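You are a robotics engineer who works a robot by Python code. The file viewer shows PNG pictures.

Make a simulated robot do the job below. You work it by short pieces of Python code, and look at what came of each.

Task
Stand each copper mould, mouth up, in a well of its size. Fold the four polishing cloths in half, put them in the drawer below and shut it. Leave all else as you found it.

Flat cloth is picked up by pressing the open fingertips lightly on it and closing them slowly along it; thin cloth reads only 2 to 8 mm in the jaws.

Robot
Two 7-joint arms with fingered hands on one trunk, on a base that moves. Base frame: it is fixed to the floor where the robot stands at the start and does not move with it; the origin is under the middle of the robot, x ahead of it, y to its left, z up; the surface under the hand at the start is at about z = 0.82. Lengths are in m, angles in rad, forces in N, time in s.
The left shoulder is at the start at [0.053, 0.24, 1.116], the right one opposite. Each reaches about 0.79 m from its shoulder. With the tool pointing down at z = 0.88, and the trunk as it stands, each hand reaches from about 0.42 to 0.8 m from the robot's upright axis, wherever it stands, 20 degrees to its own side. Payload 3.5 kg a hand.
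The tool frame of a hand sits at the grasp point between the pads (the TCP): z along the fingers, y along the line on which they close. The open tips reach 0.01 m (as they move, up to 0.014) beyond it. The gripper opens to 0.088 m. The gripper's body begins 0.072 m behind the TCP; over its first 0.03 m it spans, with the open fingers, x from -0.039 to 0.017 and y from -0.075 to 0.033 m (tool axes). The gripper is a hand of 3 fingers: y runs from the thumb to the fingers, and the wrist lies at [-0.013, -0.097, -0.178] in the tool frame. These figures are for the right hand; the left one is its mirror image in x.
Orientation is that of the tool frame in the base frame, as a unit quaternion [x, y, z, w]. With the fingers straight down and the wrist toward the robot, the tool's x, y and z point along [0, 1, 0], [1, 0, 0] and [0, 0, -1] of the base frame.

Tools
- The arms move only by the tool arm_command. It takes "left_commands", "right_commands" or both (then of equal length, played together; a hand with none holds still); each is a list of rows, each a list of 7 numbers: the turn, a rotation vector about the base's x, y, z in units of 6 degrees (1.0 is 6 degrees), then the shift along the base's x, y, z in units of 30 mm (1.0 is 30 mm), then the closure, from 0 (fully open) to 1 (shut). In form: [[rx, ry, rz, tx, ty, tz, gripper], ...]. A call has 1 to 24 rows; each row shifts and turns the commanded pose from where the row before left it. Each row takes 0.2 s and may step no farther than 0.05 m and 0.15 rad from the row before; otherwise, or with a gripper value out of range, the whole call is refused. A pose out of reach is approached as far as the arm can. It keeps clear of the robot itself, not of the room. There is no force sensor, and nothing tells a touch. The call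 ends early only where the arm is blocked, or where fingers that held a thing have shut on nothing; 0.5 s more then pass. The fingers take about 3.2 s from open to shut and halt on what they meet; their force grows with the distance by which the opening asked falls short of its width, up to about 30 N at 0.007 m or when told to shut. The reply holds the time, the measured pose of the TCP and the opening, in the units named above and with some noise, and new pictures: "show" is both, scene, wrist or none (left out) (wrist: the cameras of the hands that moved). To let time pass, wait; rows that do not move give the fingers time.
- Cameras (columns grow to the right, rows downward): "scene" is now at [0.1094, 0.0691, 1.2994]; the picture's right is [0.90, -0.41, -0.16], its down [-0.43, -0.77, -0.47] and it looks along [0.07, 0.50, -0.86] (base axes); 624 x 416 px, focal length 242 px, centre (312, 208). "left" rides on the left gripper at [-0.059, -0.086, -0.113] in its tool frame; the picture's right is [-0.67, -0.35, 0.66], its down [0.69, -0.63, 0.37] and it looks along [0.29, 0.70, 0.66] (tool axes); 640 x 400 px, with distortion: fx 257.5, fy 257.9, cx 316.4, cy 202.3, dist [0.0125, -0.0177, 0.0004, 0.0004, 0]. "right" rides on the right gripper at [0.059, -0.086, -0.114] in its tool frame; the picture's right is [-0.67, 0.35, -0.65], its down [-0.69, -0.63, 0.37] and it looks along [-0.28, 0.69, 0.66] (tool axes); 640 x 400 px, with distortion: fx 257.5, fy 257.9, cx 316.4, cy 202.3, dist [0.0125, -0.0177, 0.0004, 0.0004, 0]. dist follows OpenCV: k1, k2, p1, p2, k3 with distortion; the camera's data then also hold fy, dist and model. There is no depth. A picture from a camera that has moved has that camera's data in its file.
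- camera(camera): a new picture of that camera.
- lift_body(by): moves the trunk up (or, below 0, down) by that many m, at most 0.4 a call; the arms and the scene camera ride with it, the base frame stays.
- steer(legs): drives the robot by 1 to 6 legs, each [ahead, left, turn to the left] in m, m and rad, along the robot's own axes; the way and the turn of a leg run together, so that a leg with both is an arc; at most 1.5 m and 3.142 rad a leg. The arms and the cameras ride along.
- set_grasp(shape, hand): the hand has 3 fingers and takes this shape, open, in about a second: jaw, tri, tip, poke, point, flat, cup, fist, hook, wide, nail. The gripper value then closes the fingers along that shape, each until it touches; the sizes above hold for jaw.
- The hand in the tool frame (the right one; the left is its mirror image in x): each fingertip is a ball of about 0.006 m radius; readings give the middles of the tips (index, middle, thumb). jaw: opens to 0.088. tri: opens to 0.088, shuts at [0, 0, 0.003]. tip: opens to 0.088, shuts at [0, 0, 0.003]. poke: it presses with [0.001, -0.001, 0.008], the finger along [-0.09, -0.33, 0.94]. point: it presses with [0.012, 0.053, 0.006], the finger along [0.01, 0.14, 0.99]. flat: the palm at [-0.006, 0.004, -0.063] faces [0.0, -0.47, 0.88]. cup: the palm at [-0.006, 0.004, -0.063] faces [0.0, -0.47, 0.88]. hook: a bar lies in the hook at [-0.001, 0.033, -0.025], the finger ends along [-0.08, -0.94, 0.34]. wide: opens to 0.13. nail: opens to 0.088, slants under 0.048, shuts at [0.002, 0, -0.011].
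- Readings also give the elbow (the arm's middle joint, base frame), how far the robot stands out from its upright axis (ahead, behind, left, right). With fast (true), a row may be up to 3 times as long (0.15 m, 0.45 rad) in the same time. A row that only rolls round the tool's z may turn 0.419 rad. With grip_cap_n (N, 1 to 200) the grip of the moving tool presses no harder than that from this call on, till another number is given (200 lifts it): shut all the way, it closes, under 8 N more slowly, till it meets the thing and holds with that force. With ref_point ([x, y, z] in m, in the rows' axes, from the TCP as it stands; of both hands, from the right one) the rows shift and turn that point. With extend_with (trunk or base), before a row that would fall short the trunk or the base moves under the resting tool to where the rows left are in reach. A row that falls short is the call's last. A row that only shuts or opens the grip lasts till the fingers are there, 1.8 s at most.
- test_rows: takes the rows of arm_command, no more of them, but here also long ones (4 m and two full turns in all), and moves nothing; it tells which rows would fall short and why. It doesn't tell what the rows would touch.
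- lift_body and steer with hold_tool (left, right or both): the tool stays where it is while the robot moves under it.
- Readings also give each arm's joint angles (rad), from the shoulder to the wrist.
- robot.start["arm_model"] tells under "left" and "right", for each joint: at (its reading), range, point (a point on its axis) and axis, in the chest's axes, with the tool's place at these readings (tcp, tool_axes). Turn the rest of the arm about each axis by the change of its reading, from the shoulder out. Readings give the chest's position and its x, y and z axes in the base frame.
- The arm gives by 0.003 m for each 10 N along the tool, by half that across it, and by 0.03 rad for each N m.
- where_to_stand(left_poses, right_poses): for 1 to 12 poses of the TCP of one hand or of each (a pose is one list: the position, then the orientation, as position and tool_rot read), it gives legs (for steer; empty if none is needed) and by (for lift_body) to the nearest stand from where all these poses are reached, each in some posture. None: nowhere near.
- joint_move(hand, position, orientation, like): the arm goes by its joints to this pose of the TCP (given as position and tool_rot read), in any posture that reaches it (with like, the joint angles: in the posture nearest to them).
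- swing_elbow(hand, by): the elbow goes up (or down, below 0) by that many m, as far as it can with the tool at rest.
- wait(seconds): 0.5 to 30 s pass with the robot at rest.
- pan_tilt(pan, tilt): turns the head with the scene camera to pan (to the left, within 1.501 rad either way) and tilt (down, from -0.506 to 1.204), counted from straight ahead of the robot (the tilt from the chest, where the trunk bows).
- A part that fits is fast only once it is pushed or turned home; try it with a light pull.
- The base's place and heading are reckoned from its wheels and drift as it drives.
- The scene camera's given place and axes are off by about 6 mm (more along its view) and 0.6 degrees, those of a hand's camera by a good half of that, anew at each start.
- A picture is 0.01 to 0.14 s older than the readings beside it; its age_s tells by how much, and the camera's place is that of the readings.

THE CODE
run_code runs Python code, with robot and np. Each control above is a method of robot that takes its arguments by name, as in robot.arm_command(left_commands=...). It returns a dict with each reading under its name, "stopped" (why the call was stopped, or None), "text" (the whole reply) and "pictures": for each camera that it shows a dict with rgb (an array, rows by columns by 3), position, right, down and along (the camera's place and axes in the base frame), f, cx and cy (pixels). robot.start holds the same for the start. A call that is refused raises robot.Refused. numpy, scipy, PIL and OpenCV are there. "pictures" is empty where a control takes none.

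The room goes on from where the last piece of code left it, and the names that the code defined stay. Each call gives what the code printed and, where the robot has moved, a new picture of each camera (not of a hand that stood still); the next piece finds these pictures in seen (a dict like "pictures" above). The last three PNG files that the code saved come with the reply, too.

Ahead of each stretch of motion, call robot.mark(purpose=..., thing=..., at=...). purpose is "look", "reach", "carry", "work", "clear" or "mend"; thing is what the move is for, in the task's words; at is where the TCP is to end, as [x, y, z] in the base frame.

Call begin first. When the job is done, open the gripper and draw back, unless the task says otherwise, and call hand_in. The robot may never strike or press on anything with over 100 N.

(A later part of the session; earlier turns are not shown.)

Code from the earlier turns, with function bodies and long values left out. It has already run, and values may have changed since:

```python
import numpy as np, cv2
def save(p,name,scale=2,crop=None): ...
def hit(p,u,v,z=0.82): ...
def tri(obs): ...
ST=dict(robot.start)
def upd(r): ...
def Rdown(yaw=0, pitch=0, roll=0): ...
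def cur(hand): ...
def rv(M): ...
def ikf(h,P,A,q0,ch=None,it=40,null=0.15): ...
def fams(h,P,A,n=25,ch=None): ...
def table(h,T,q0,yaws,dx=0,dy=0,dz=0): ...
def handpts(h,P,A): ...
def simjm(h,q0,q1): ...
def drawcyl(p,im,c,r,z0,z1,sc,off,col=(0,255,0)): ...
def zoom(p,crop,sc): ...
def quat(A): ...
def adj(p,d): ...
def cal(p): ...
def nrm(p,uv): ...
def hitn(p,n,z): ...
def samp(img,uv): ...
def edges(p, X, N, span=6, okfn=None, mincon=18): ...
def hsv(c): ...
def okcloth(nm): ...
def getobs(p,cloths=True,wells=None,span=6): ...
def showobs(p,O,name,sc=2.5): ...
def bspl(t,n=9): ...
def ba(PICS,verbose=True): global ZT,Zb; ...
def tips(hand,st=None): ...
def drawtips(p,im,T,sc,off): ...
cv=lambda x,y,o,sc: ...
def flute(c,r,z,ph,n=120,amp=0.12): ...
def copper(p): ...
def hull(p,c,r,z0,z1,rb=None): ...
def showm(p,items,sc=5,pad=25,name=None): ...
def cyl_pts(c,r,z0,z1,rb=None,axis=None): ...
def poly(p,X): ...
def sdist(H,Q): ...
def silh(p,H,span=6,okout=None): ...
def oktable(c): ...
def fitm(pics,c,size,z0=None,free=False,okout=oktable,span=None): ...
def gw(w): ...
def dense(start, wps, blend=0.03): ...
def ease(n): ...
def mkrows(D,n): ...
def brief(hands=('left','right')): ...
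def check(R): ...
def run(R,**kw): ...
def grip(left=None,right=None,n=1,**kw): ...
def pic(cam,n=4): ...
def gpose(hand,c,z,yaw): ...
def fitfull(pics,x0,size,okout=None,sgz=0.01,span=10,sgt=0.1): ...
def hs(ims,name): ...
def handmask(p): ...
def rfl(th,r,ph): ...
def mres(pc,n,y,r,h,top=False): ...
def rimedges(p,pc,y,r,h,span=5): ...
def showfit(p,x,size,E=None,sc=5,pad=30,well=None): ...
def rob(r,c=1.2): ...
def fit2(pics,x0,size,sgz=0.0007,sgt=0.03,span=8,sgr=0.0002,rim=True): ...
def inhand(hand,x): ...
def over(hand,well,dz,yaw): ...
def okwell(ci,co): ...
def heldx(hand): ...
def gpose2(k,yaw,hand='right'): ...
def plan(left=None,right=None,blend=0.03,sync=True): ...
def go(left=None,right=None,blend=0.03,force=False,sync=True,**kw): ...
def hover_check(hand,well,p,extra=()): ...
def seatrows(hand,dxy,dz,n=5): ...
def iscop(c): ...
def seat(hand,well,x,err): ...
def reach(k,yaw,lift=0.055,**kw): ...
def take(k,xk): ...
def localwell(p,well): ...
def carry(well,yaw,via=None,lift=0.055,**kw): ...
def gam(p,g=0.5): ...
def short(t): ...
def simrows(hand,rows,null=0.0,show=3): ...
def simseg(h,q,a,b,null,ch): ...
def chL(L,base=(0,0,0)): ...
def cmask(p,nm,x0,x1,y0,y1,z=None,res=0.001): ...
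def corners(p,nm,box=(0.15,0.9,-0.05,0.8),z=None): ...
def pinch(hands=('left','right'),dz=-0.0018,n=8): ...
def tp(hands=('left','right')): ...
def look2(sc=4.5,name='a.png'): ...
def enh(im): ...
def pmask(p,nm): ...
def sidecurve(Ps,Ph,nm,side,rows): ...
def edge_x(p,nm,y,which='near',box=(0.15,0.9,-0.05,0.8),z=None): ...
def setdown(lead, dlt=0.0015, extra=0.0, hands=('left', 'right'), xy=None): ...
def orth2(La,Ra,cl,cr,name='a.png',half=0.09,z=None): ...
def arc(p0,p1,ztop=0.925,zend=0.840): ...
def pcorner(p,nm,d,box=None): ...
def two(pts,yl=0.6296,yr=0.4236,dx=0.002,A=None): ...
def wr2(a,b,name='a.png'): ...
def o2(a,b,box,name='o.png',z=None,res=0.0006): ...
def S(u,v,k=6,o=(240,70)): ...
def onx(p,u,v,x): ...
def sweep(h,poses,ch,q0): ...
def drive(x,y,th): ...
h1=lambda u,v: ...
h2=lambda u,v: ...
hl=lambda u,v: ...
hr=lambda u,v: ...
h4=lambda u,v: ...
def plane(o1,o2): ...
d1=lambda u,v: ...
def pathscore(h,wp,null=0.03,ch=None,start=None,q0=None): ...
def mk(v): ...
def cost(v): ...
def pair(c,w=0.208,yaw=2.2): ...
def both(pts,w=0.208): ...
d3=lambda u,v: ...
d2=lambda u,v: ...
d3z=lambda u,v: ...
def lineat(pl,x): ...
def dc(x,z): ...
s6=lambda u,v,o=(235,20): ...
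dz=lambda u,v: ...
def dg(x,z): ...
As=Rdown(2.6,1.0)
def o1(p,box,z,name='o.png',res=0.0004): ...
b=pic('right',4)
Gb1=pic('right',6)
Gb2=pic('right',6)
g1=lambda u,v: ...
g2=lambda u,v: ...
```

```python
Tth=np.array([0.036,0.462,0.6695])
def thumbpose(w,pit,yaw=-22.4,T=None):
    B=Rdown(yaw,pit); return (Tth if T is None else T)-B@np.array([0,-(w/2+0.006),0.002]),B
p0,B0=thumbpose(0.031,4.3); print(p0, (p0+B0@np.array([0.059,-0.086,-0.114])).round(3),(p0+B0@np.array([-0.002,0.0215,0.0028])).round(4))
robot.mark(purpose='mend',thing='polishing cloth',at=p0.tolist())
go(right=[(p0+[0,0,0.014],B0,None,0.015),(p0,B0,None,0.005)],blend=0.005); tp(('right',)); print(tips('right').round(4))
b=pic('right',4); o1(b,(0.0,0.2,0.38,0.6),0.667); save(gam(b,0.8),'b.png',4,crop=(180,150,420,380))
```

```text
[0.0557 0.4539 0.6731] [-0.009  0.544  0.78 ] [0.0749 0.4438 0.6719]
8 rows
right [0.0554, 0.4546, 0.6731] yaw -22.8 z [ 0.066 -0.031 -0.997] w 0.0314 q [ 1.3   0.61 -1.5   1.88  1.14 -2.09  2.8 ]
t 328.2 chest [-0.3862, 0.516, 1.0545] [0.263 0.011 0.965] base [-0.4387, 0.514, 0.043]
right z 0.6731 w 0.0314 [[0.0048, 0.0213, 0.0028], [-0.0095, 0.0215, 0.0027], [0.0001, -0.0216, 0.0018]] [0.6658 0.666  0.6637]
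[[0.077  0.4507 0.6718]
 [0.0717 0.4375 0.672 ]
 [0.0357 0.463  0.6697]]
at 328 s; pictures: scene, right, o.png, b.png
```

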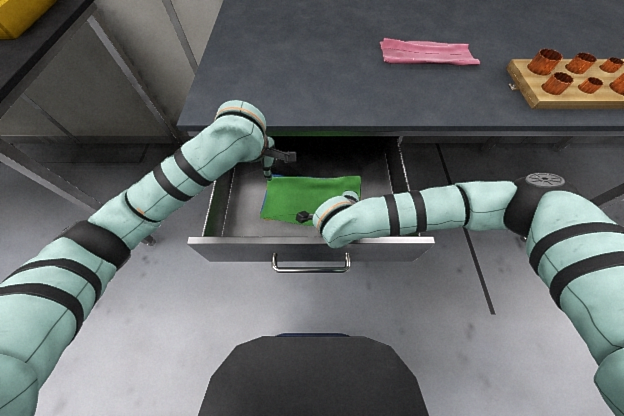

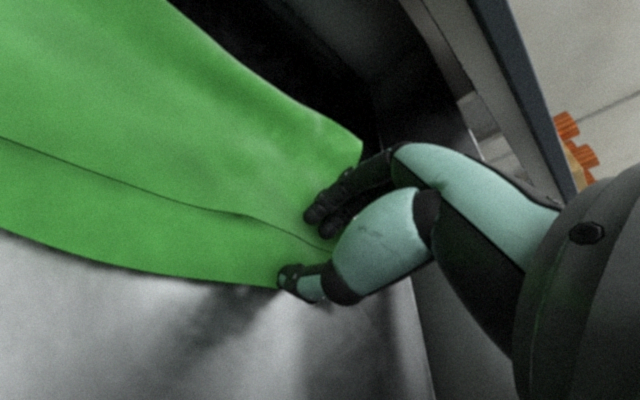

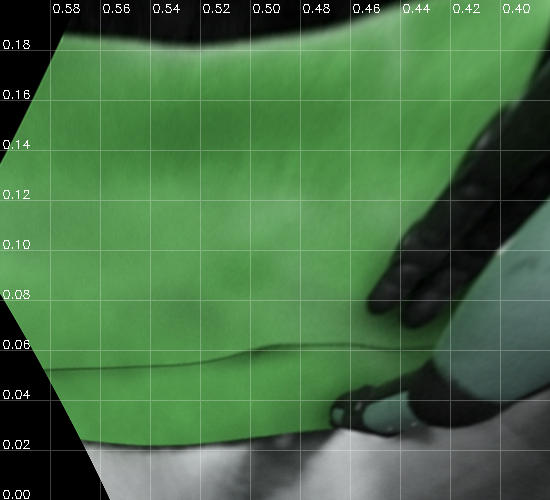

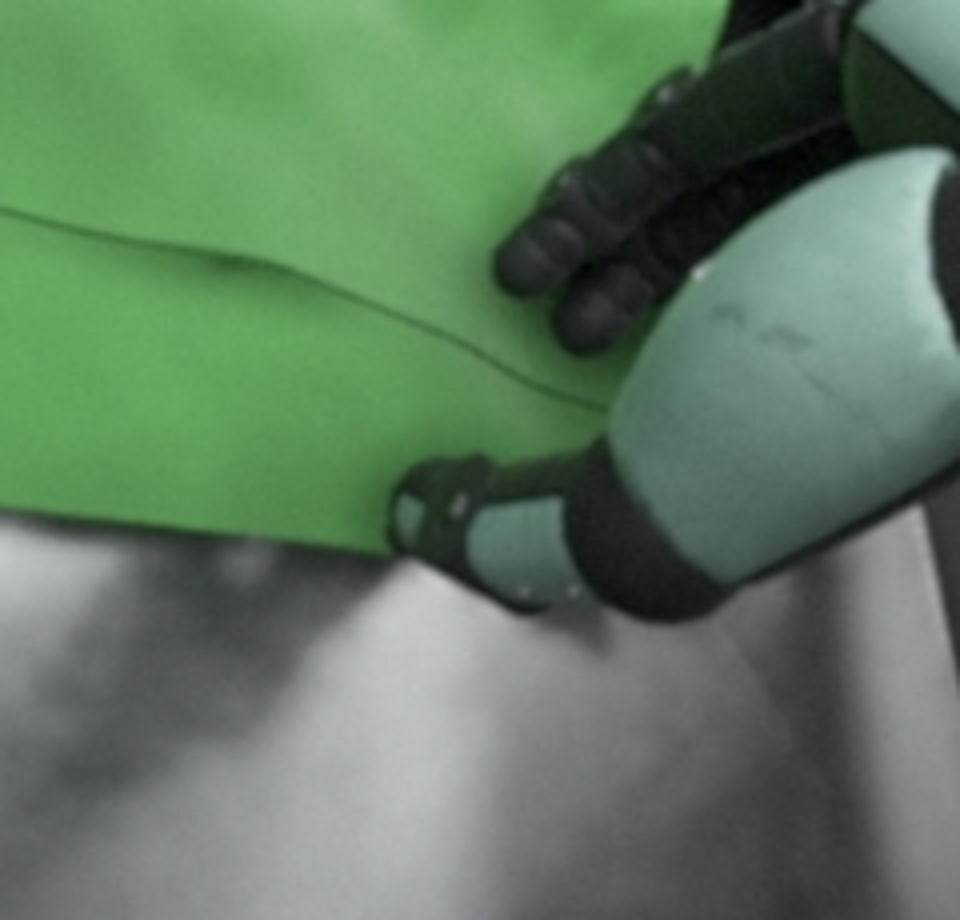

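```python
Tth=np.array([0.0365,0.462,0.6686])
pa,Ba=thumbpose(0.031,5.3); pb,Bb=thumbpose(0.021,6.8)
go(right=[(pa,Ba,None,0.003),(pb,Bb,gw(0.021),0.0015)],blend=0.0005); tp(('right',)); print(tips('right').round(4))
b=pic('right',4); o1(b,(0.0,0.2,0.38,0.6),0.667); save(gam(b,0.8),'b.png',4,crop=(180,150,420,380))
```

```text
5 rows
right [0.0517, 0.4559, 0.6729] yaw -22.3 z [ 0.107 -0.041 -0.993] w 0.0204 q [ 1.22  0.59 -1.45  1.89  1.08 -2.18  2.8 ]
t 329.6 chest [-0.3863, 0.5159, 1.0545] [0.263 0.011 0.965] base [-0.4387, 0.514, 0.043]
right z 0.6729 w 0.0204 [[0.0057, 0.0163, 0.0034], [-0.0089, 0.0166, 0.0033], [0.0005, -0.0156, 0.0018]] [0.6654 0.6655 0.6633]
[[0.0692 0.4549 0.6714]
 [0.0639 0.4413 0.6715]
 [0.0377 0.4622 0.6693]]
at 330 s; pictures: scene, right, o.png, b.png
```

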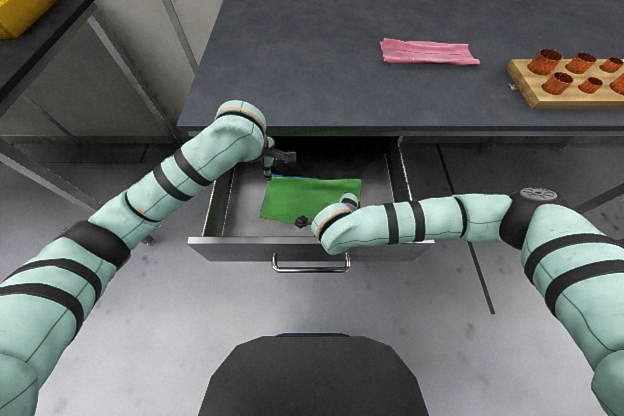

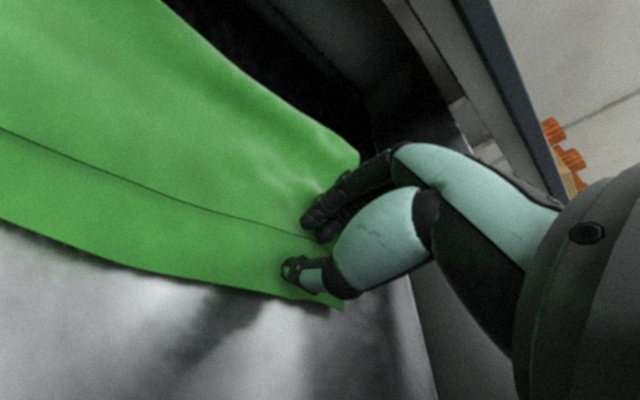

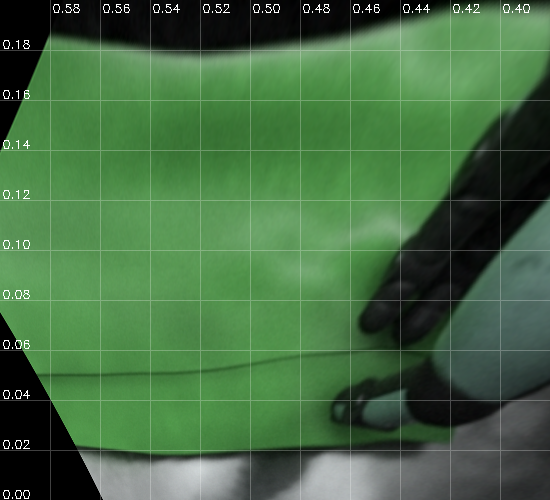

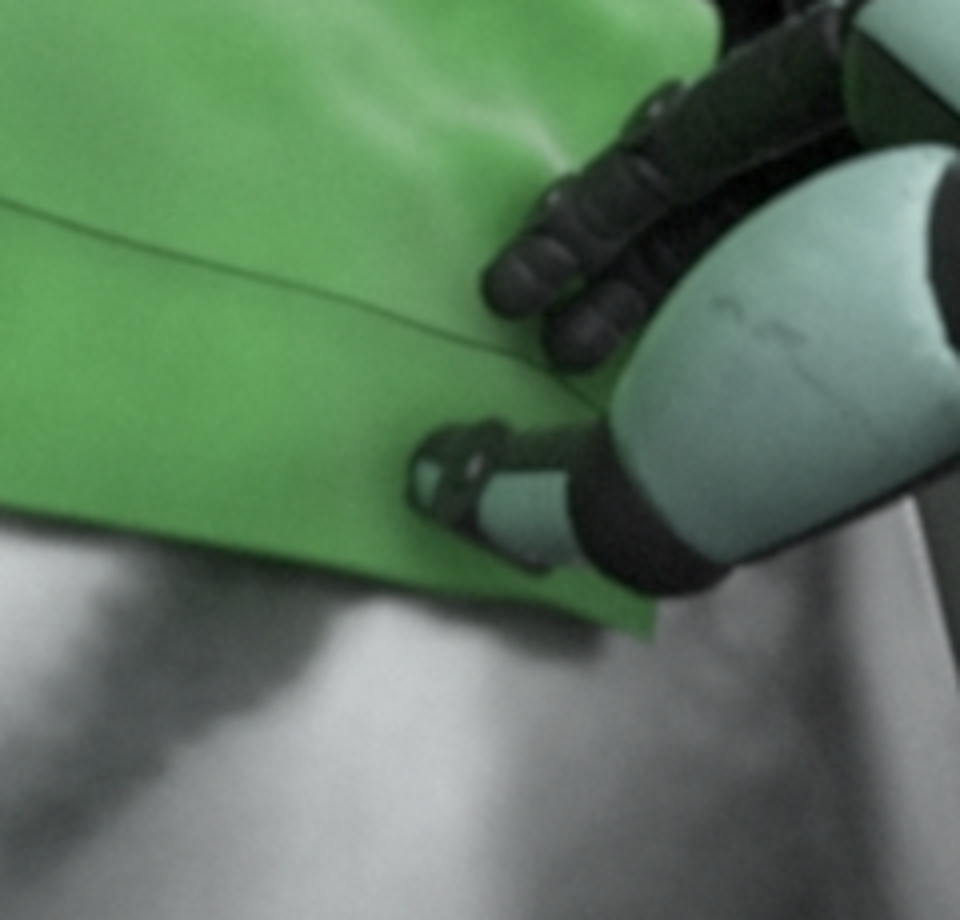

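```python
Tth=np.array([0.034,0.462,0.6675])
p1,B1=thumbpose(0.034,3.6)
P=cur('right')[0]
go(right=[(P+[0.002,0,0.009],B1,None,0.006)]); grip(right=gw(0.034))
go(right=[(p1+[0,0,0.006],B1,None,0.005),(p1,B1,None,0.004)],blend=0.002); tp(('right',)); print(tips('right').round(4))
b=pic('right',4); o1(b,(0.0,0.2,0.38,0.6),0.667,name='b.png')
grip(right=gw(0.02)); print(tips('right').round(4),cur('right')[0])
b=pic('right',4); o1(b,(0.0,0.2,0.38,0.6),0.667); save(gam(b,0.8),'a.png',4,crop=(180,150,420,380))
```

```text
2 rows
right [0.0537, 0.4559, 0.6808] yaw -22.3 z [ 0.063 -0.025 -0.998] w 0.0223 q [ 1.24  0.61 -1.42  1.9   1.13 -2.15  2.76]
t 330.9 chest [-0.386, 0.516, 1.0544] [0.263 0.011 0.965] base [-0.4387, 0.514, 0.043]
right width 0.0321 [[0.0055, 0.0221, 0.003], [-0.0089, 0.0227, 0.004], [-0.0002, -0.0227, 0.0036]]
4 rows
right [0.0555, 0.4536, 0.6728] yaw -22.2 z [ 0.064 -0.027 -0.998] w 0.0328 q [ 1.23  0.61 -1.43  1.88  1.09 -2.12  2.74]
t 332.9 chest [-0.3868, 0.516, 1.0546] [0.262 0.011 0.965] base [-0.4387, 0.514, 0.043]
right z 0.6728 w 0.0328 [[0.0055, 0.0221, 0.003], [-0.009, 0.0237, 0.0032], [0.0, -0.0235, 0.0019]] [0.6653 0.6653 0.6633]
[[0.0782 0.4503 0.6713]
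 [0.0742 0.4362 0.6713]
 [0.0339 0.4624 0.6693]]
right width 0.015 [[0.0039, 0.0086, 0.0008], [-0.009, 0.0097, 0.0011], [0.0015, -0.0043, -0.0014]]
[[0.0651 0.454  0.6712]
 [0.0612 0.4417 0.671 ]
 [0.0521 0.4568 0.6725]] [0.0556 0.4537 0.6714]
at 334 s; pictures: scene, right, b.png, o.png, a.png
```

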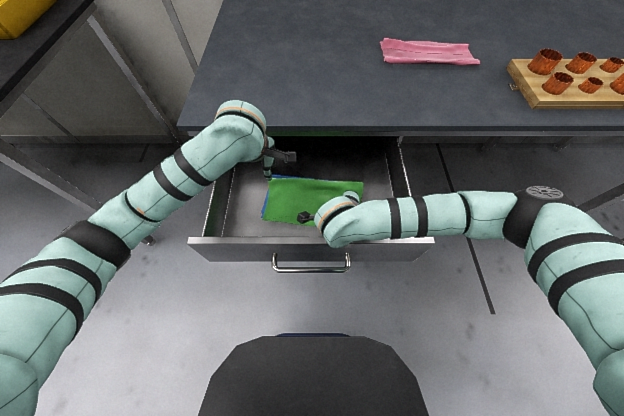

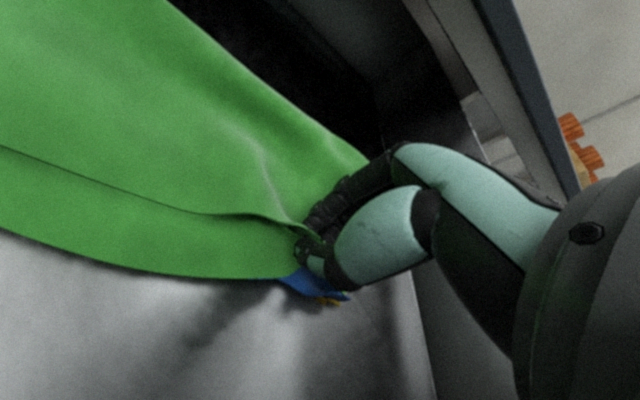

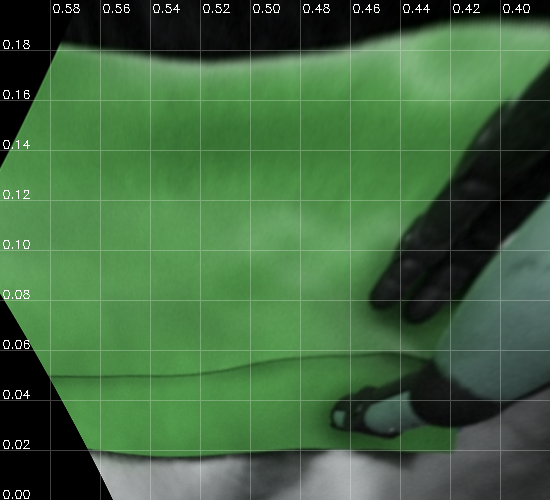

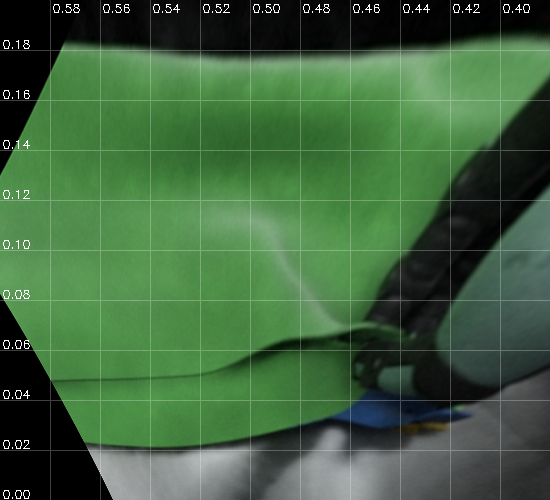

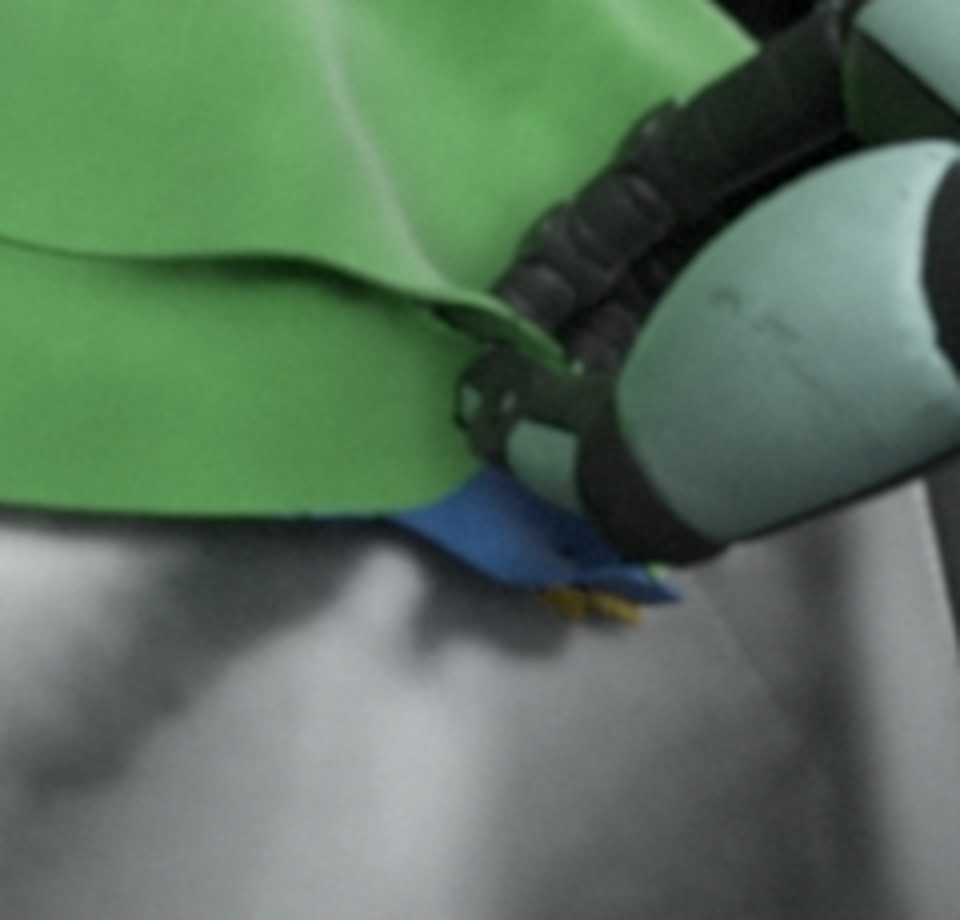

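```python
b=pic('right',8); a=pic('left',6); sc=pic('scene',6)
save(gam(b,0.65),'b.png',8,crop=(230,180,380,320)); save(gam(a,0.7),'a.png',3,crop=(300,0,640,400)); save(gam(sc,0.7),'s.png',8,crop=(245,160,385,245))
```

```text
at 334 s; pictures: b.png, a.png, s.png
```

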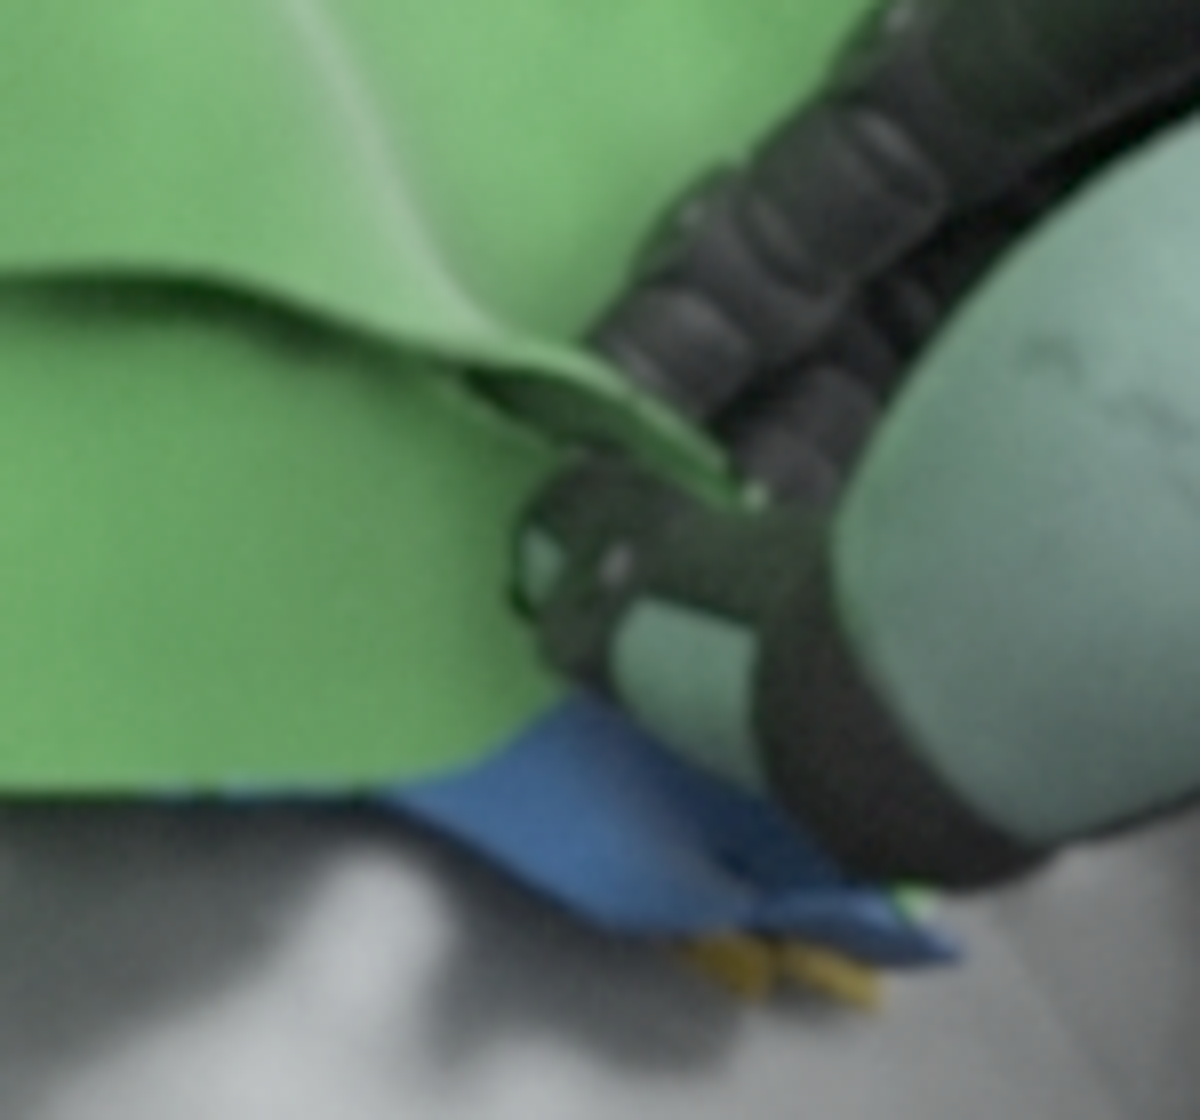

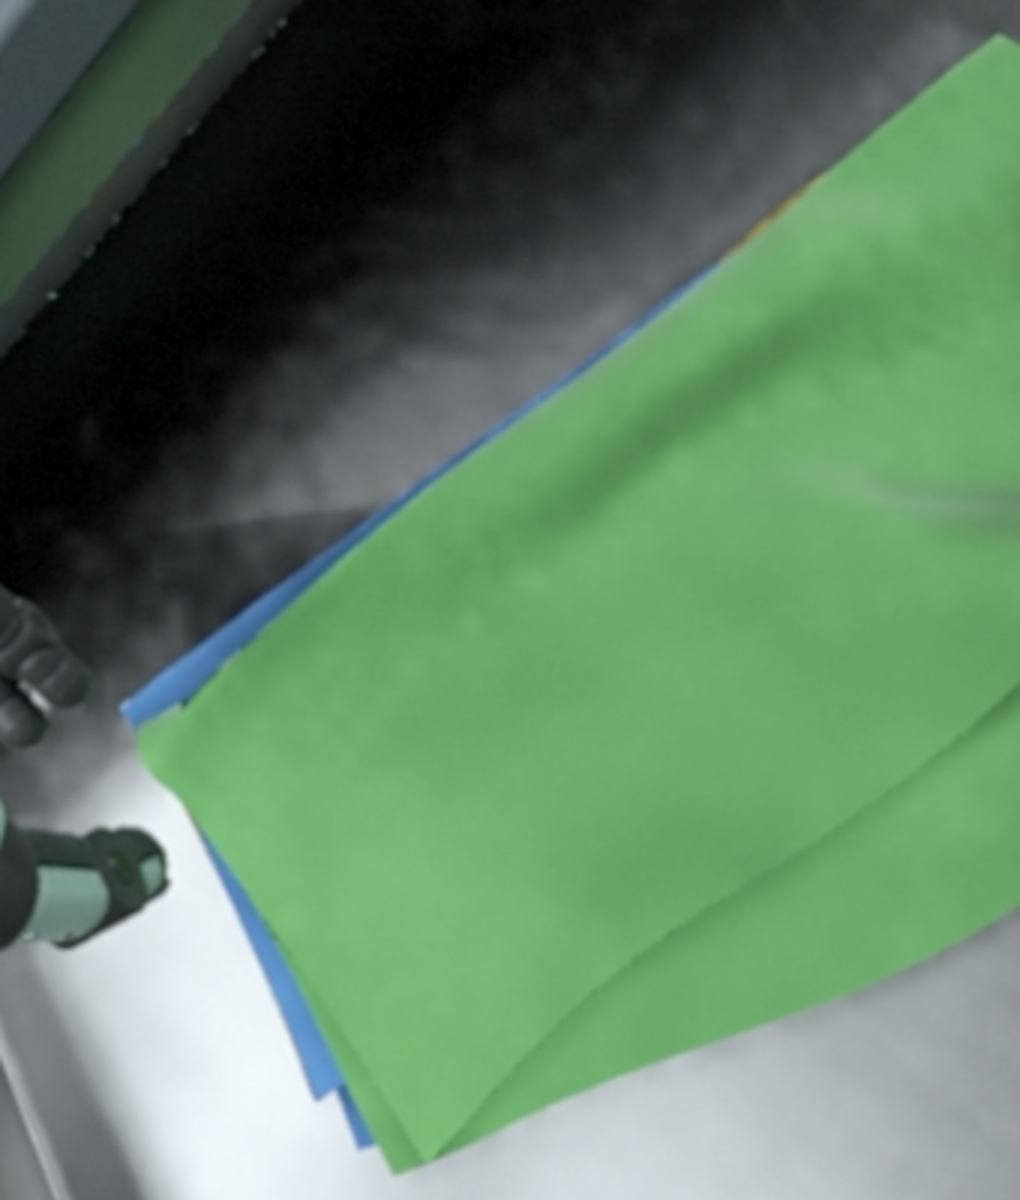

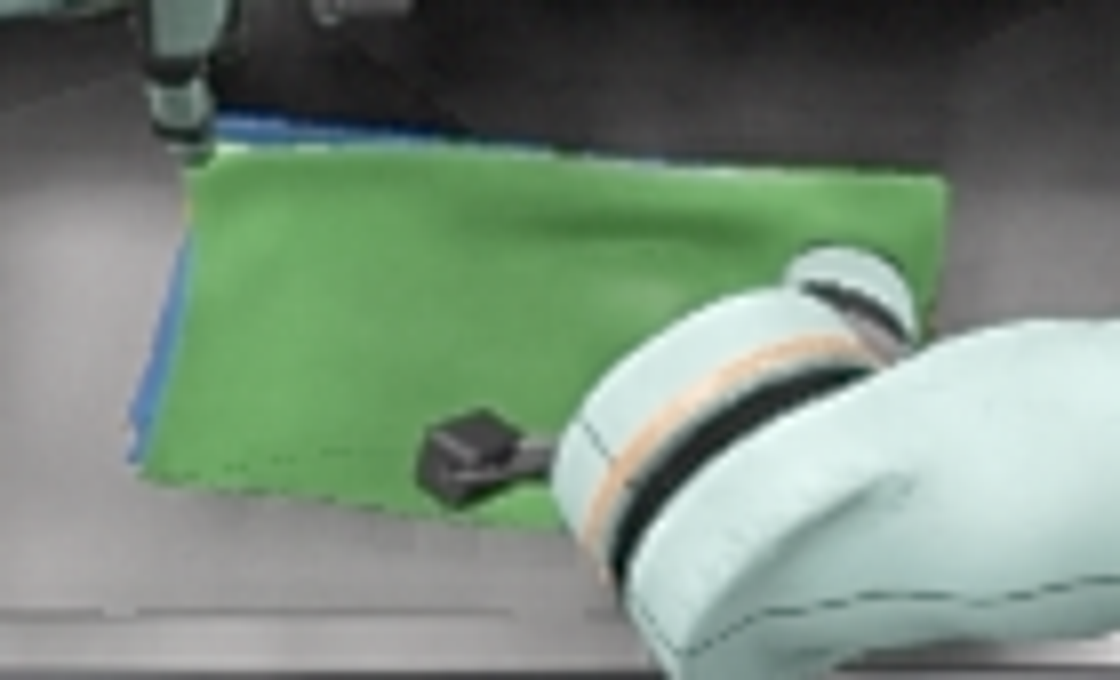

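```python
grip(right=gw(0.036)); print(tips('right').round(4),cur('right')[0])
b=pic('right',6); o1(b,(0.0,0.2,0.38,0.6),0.667); save(gam(b,0.7),'b.png',6,crop=(200,170,400,340))
```

```text
right width 0.0203 [[0.0054, 0.0121, 0.0015], [-0.0092, 0.0167, 0.0021], [0.0015, -0.0043, -0.0014]]
[[0.0682 0.4532 0.6712]
 [0.067  0.4379 0.6709]
 [0.0514 0.4558 0.673 ]] [0.0549 0.4528 0.6719]
at 336 s; pictures: scene, right, o.png, b.png
```

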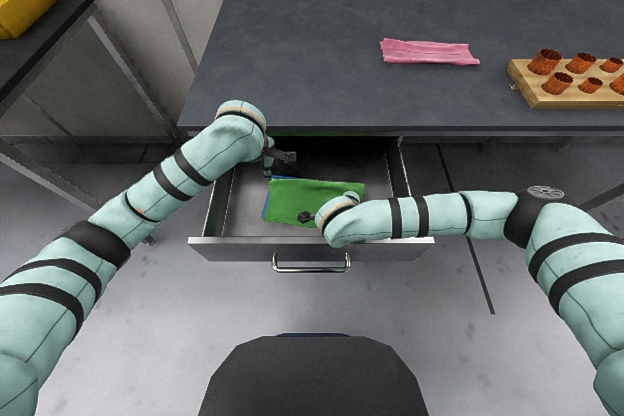

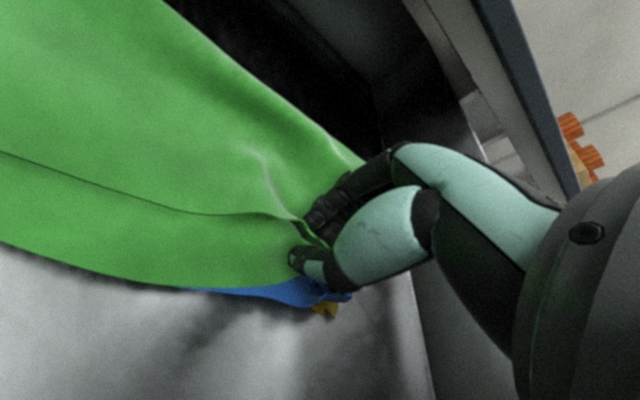

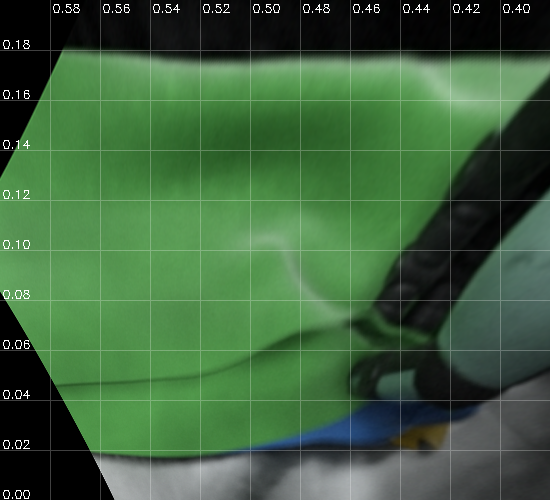

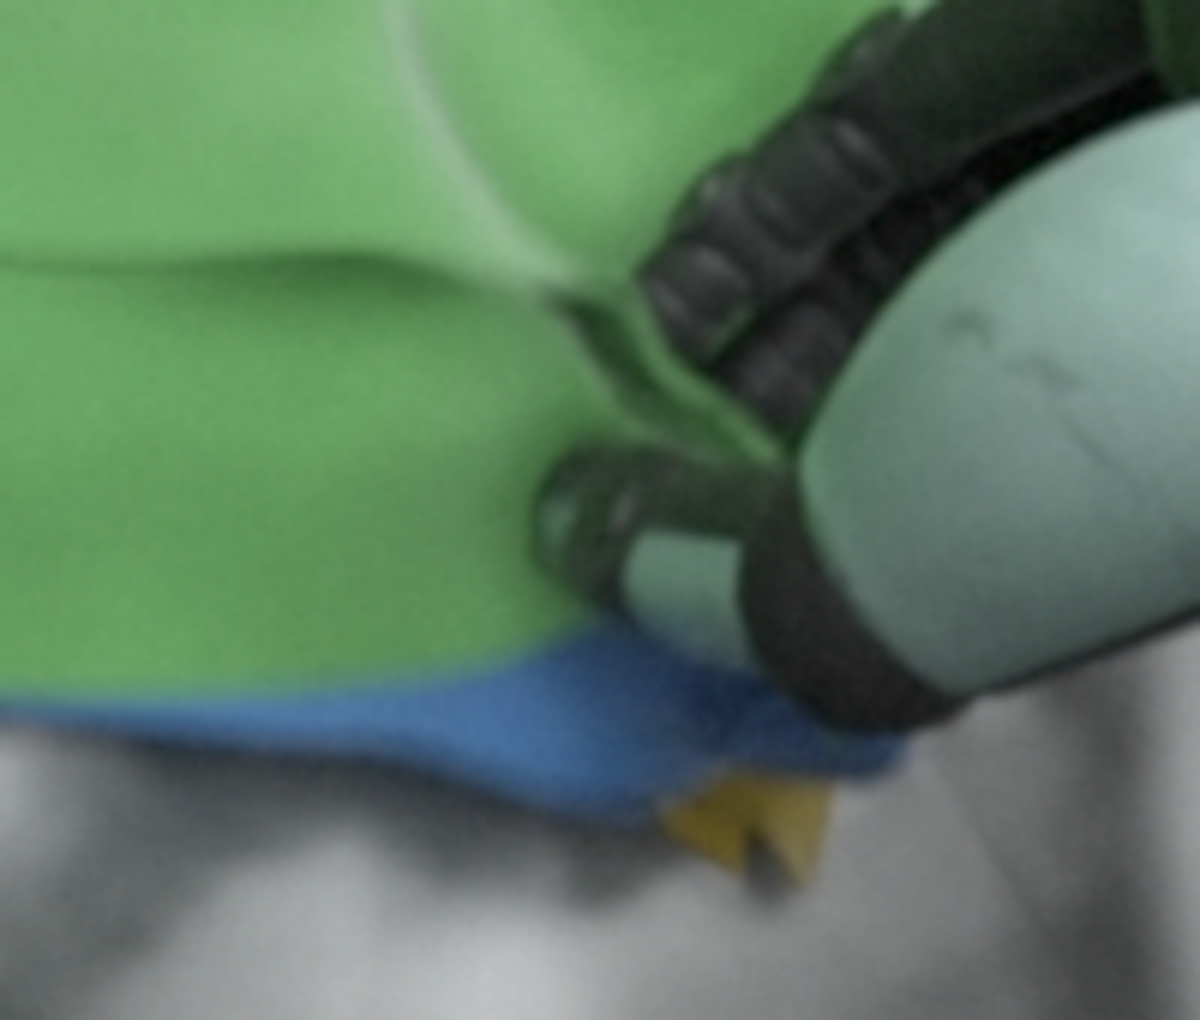

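```python
P,A=cur('right')
go(right=[(P+[0,0,0.006],None,None,0.004)]); print(tips('right').round(4),cur('right')[0],ST['right_grip_width'])
b=pic('right',4); o1(b,(0.0,0.2,0.38,0.6),0.667); save(gam(b,0.7),'b.png',6,crop=(200,170,400,340))
```

```text
2 rows
right [0.055, 0.453, 0.677] yaw -22.3 z [ 0.06  -0.025 -0.998] w 0.0169 q [ 1.23  0.62 -1.42  1.9   1.11 -2.13  2.75]
t 337.3 chest [-0.3861, 0.516, 1.0544] [0.263 0.011 0.965] base [-0.4387, 0.514, 0.043]
[[0.0716 0.4516 0.6734]
 [0.0662 0.439  0.6753]
 [0.0421 0.4584 0.6739]] [0.055 0.453 0.677] 0.0169
at 338 s; pictures: scene, right, o.png, b.png
```

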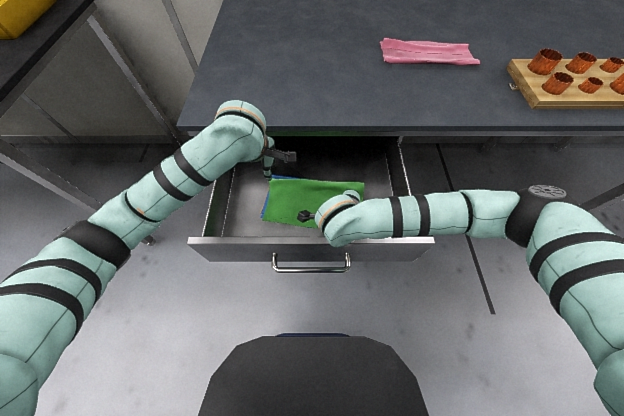

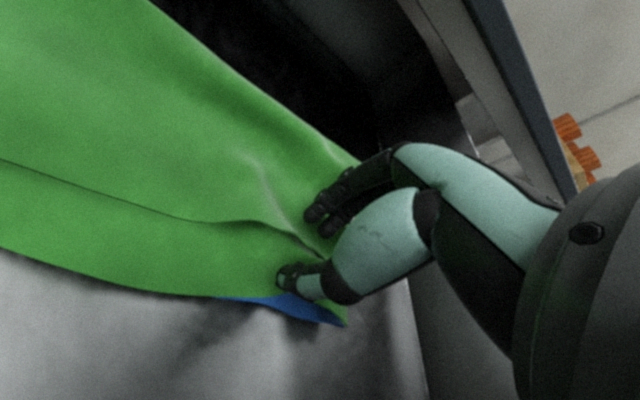

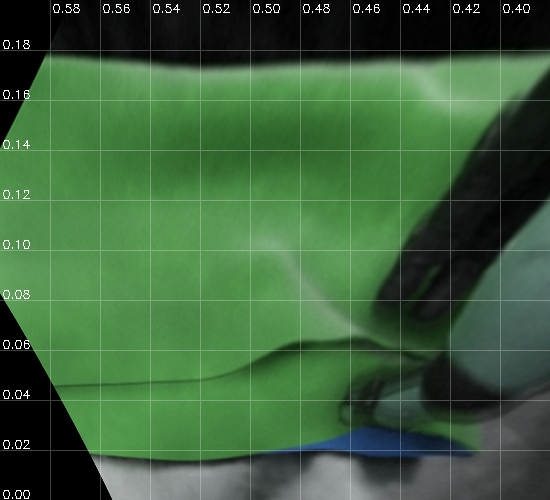

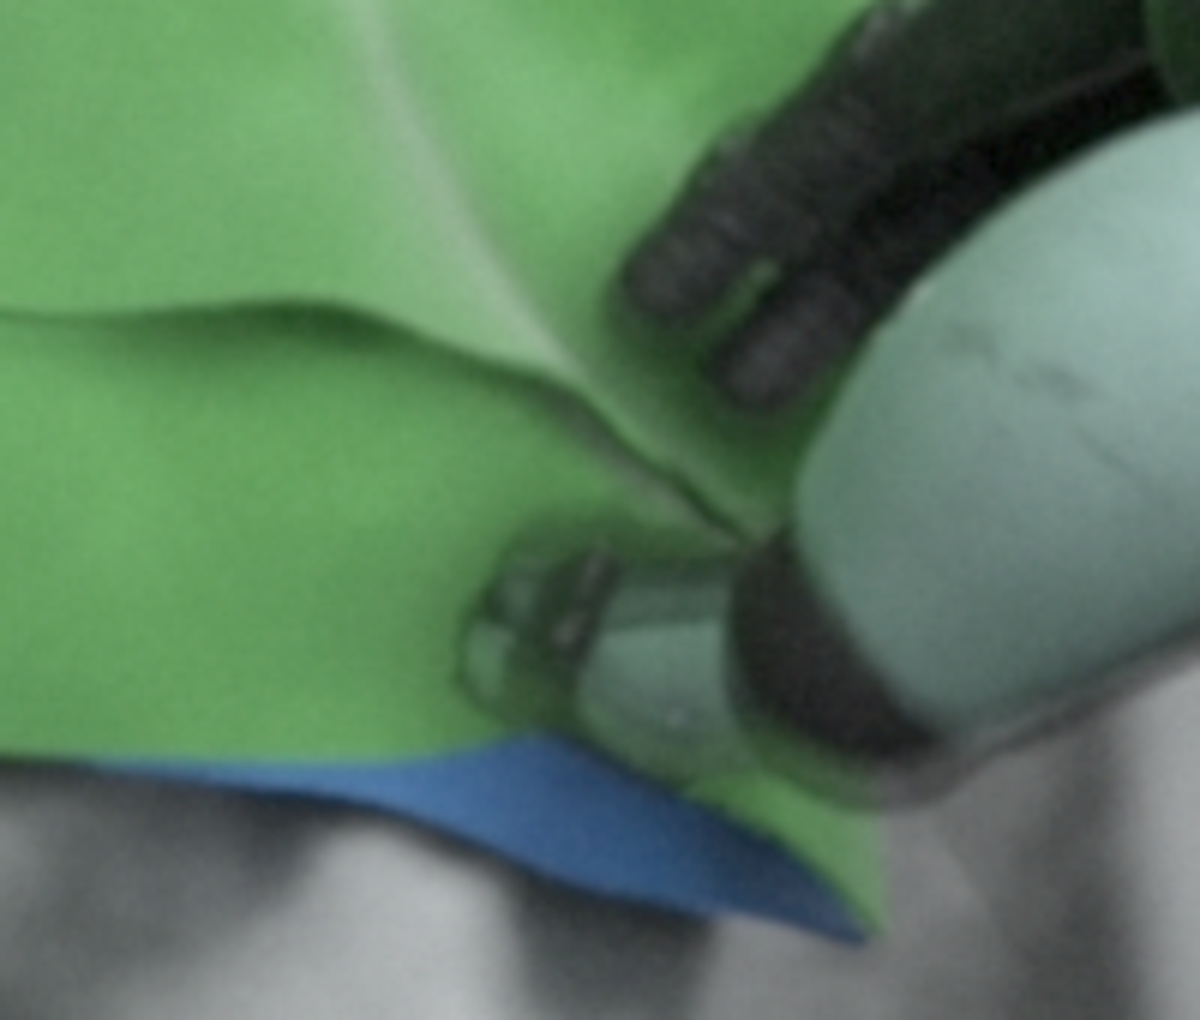

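```python
upd(robot.camera(camera='right')); print(tips('right').round(4),cur('right')[0],ST['right_grip_width'],ST['time'])
b=pic('right',8); a=pic('left',6); sc=pic('scene',6); o2(a,b,(0.0,0.2,0.38,0.7),z=0.668,res=0.0005); save(gam(b,0.7),'b.png',6,crop=(180,170,400,340))
```

```text
[[0.0716 0.4516 0.6734]
 [0.0662 0.439  0.6753]
 [0.0421 0.4584 0.6739]] [0.055 0.453 0.677] 0.0169 337.3
at 338 s; pictures: o.png, b.png
```

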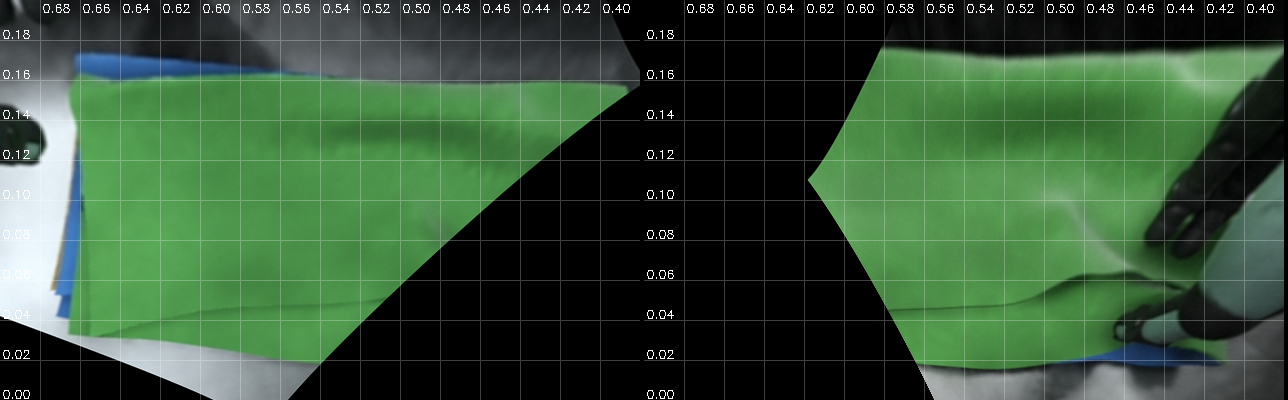

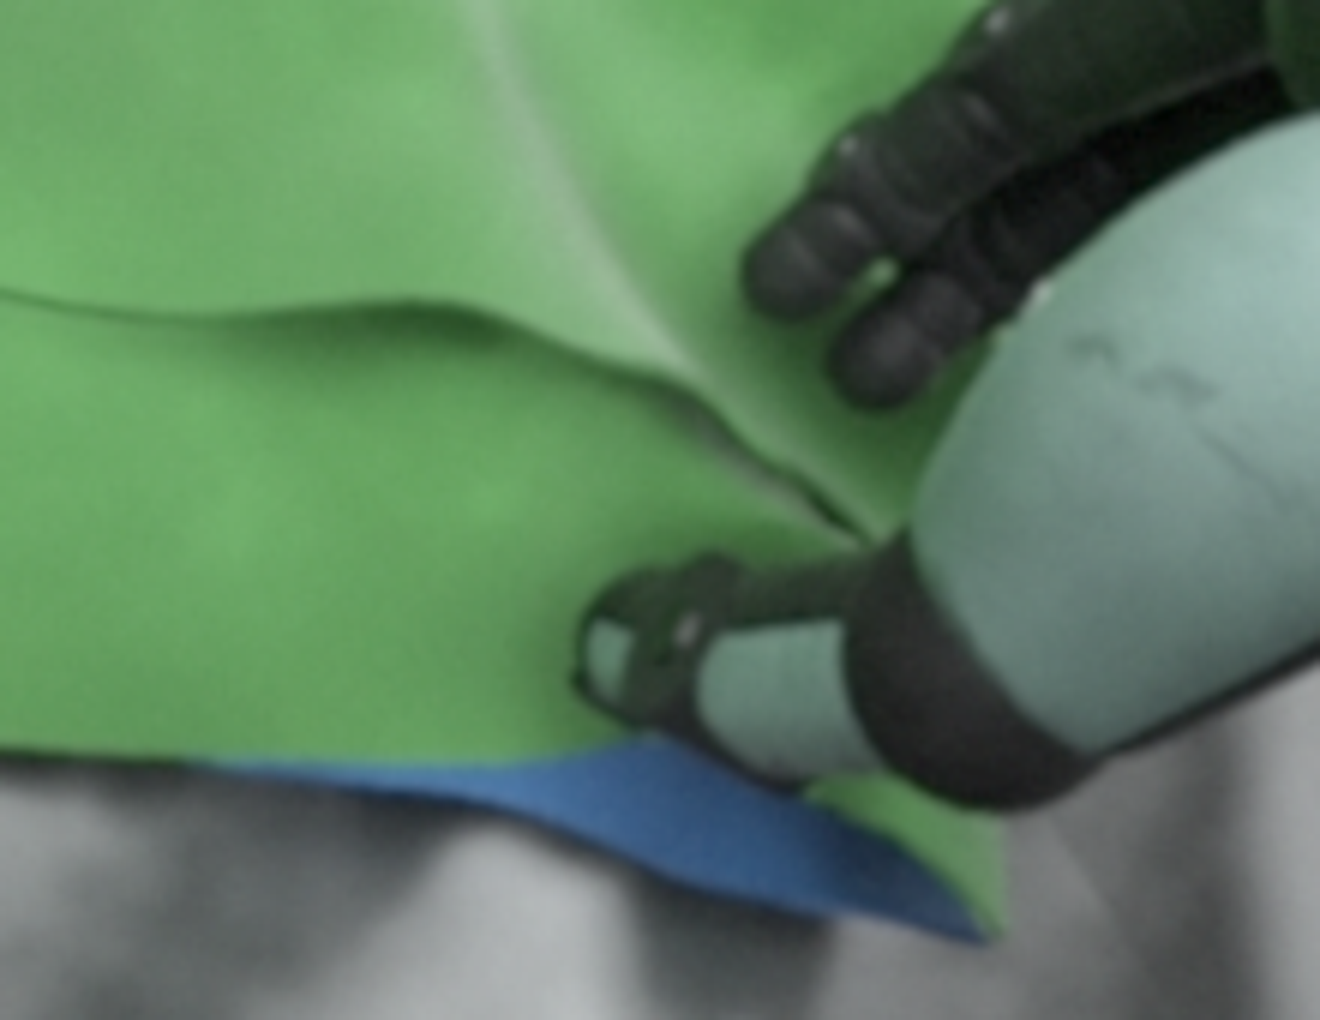

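```python
Gb1=b; Gb1['tool']=cur('right')
P,A=cur('right')
go(right=[(P+[0.002,-0.003,0.018],None,None,0.012),((0.062,0.395,0.703),Rdown(-15,0),None,0.02)],blend=0.008); tp(('right',))
Gb2=pic('right',8); sc=pic('scene',8); save(gam(Gb2,0.7),'b.png',5,crop=(80,130,340,340)); o1(Gb2,(0.0,0.2,0.36,0.6),0.668); save(gam(sc,0.7),'s.png',8,crop=(245,160,385,245))
```

```text
6 rows
right [0.0617, 0.3945, 0.7032] yaw -15.3 z [ 0.  0. -1.] w 0.0354 q [ 1.22  0.88 -1.36  2.06  1.07 -1.88  2.45]
t 339.2 chest [-0.3861, 0.5155, 1.0544] [0.263 0.011 0.965] base [-0.4387, 0.5141, 0.043]
right z 0.7032 w 0.0354 [[0.0048, 0.0237, 0.0045], [-0.0088, 0.0236, 0.0025], [0.0002, -0.0255, 0.0018]] [0.6927 0.6947 0.6954]
at 339 s; pictures: scene, right, b.png, o.png, s.png
```

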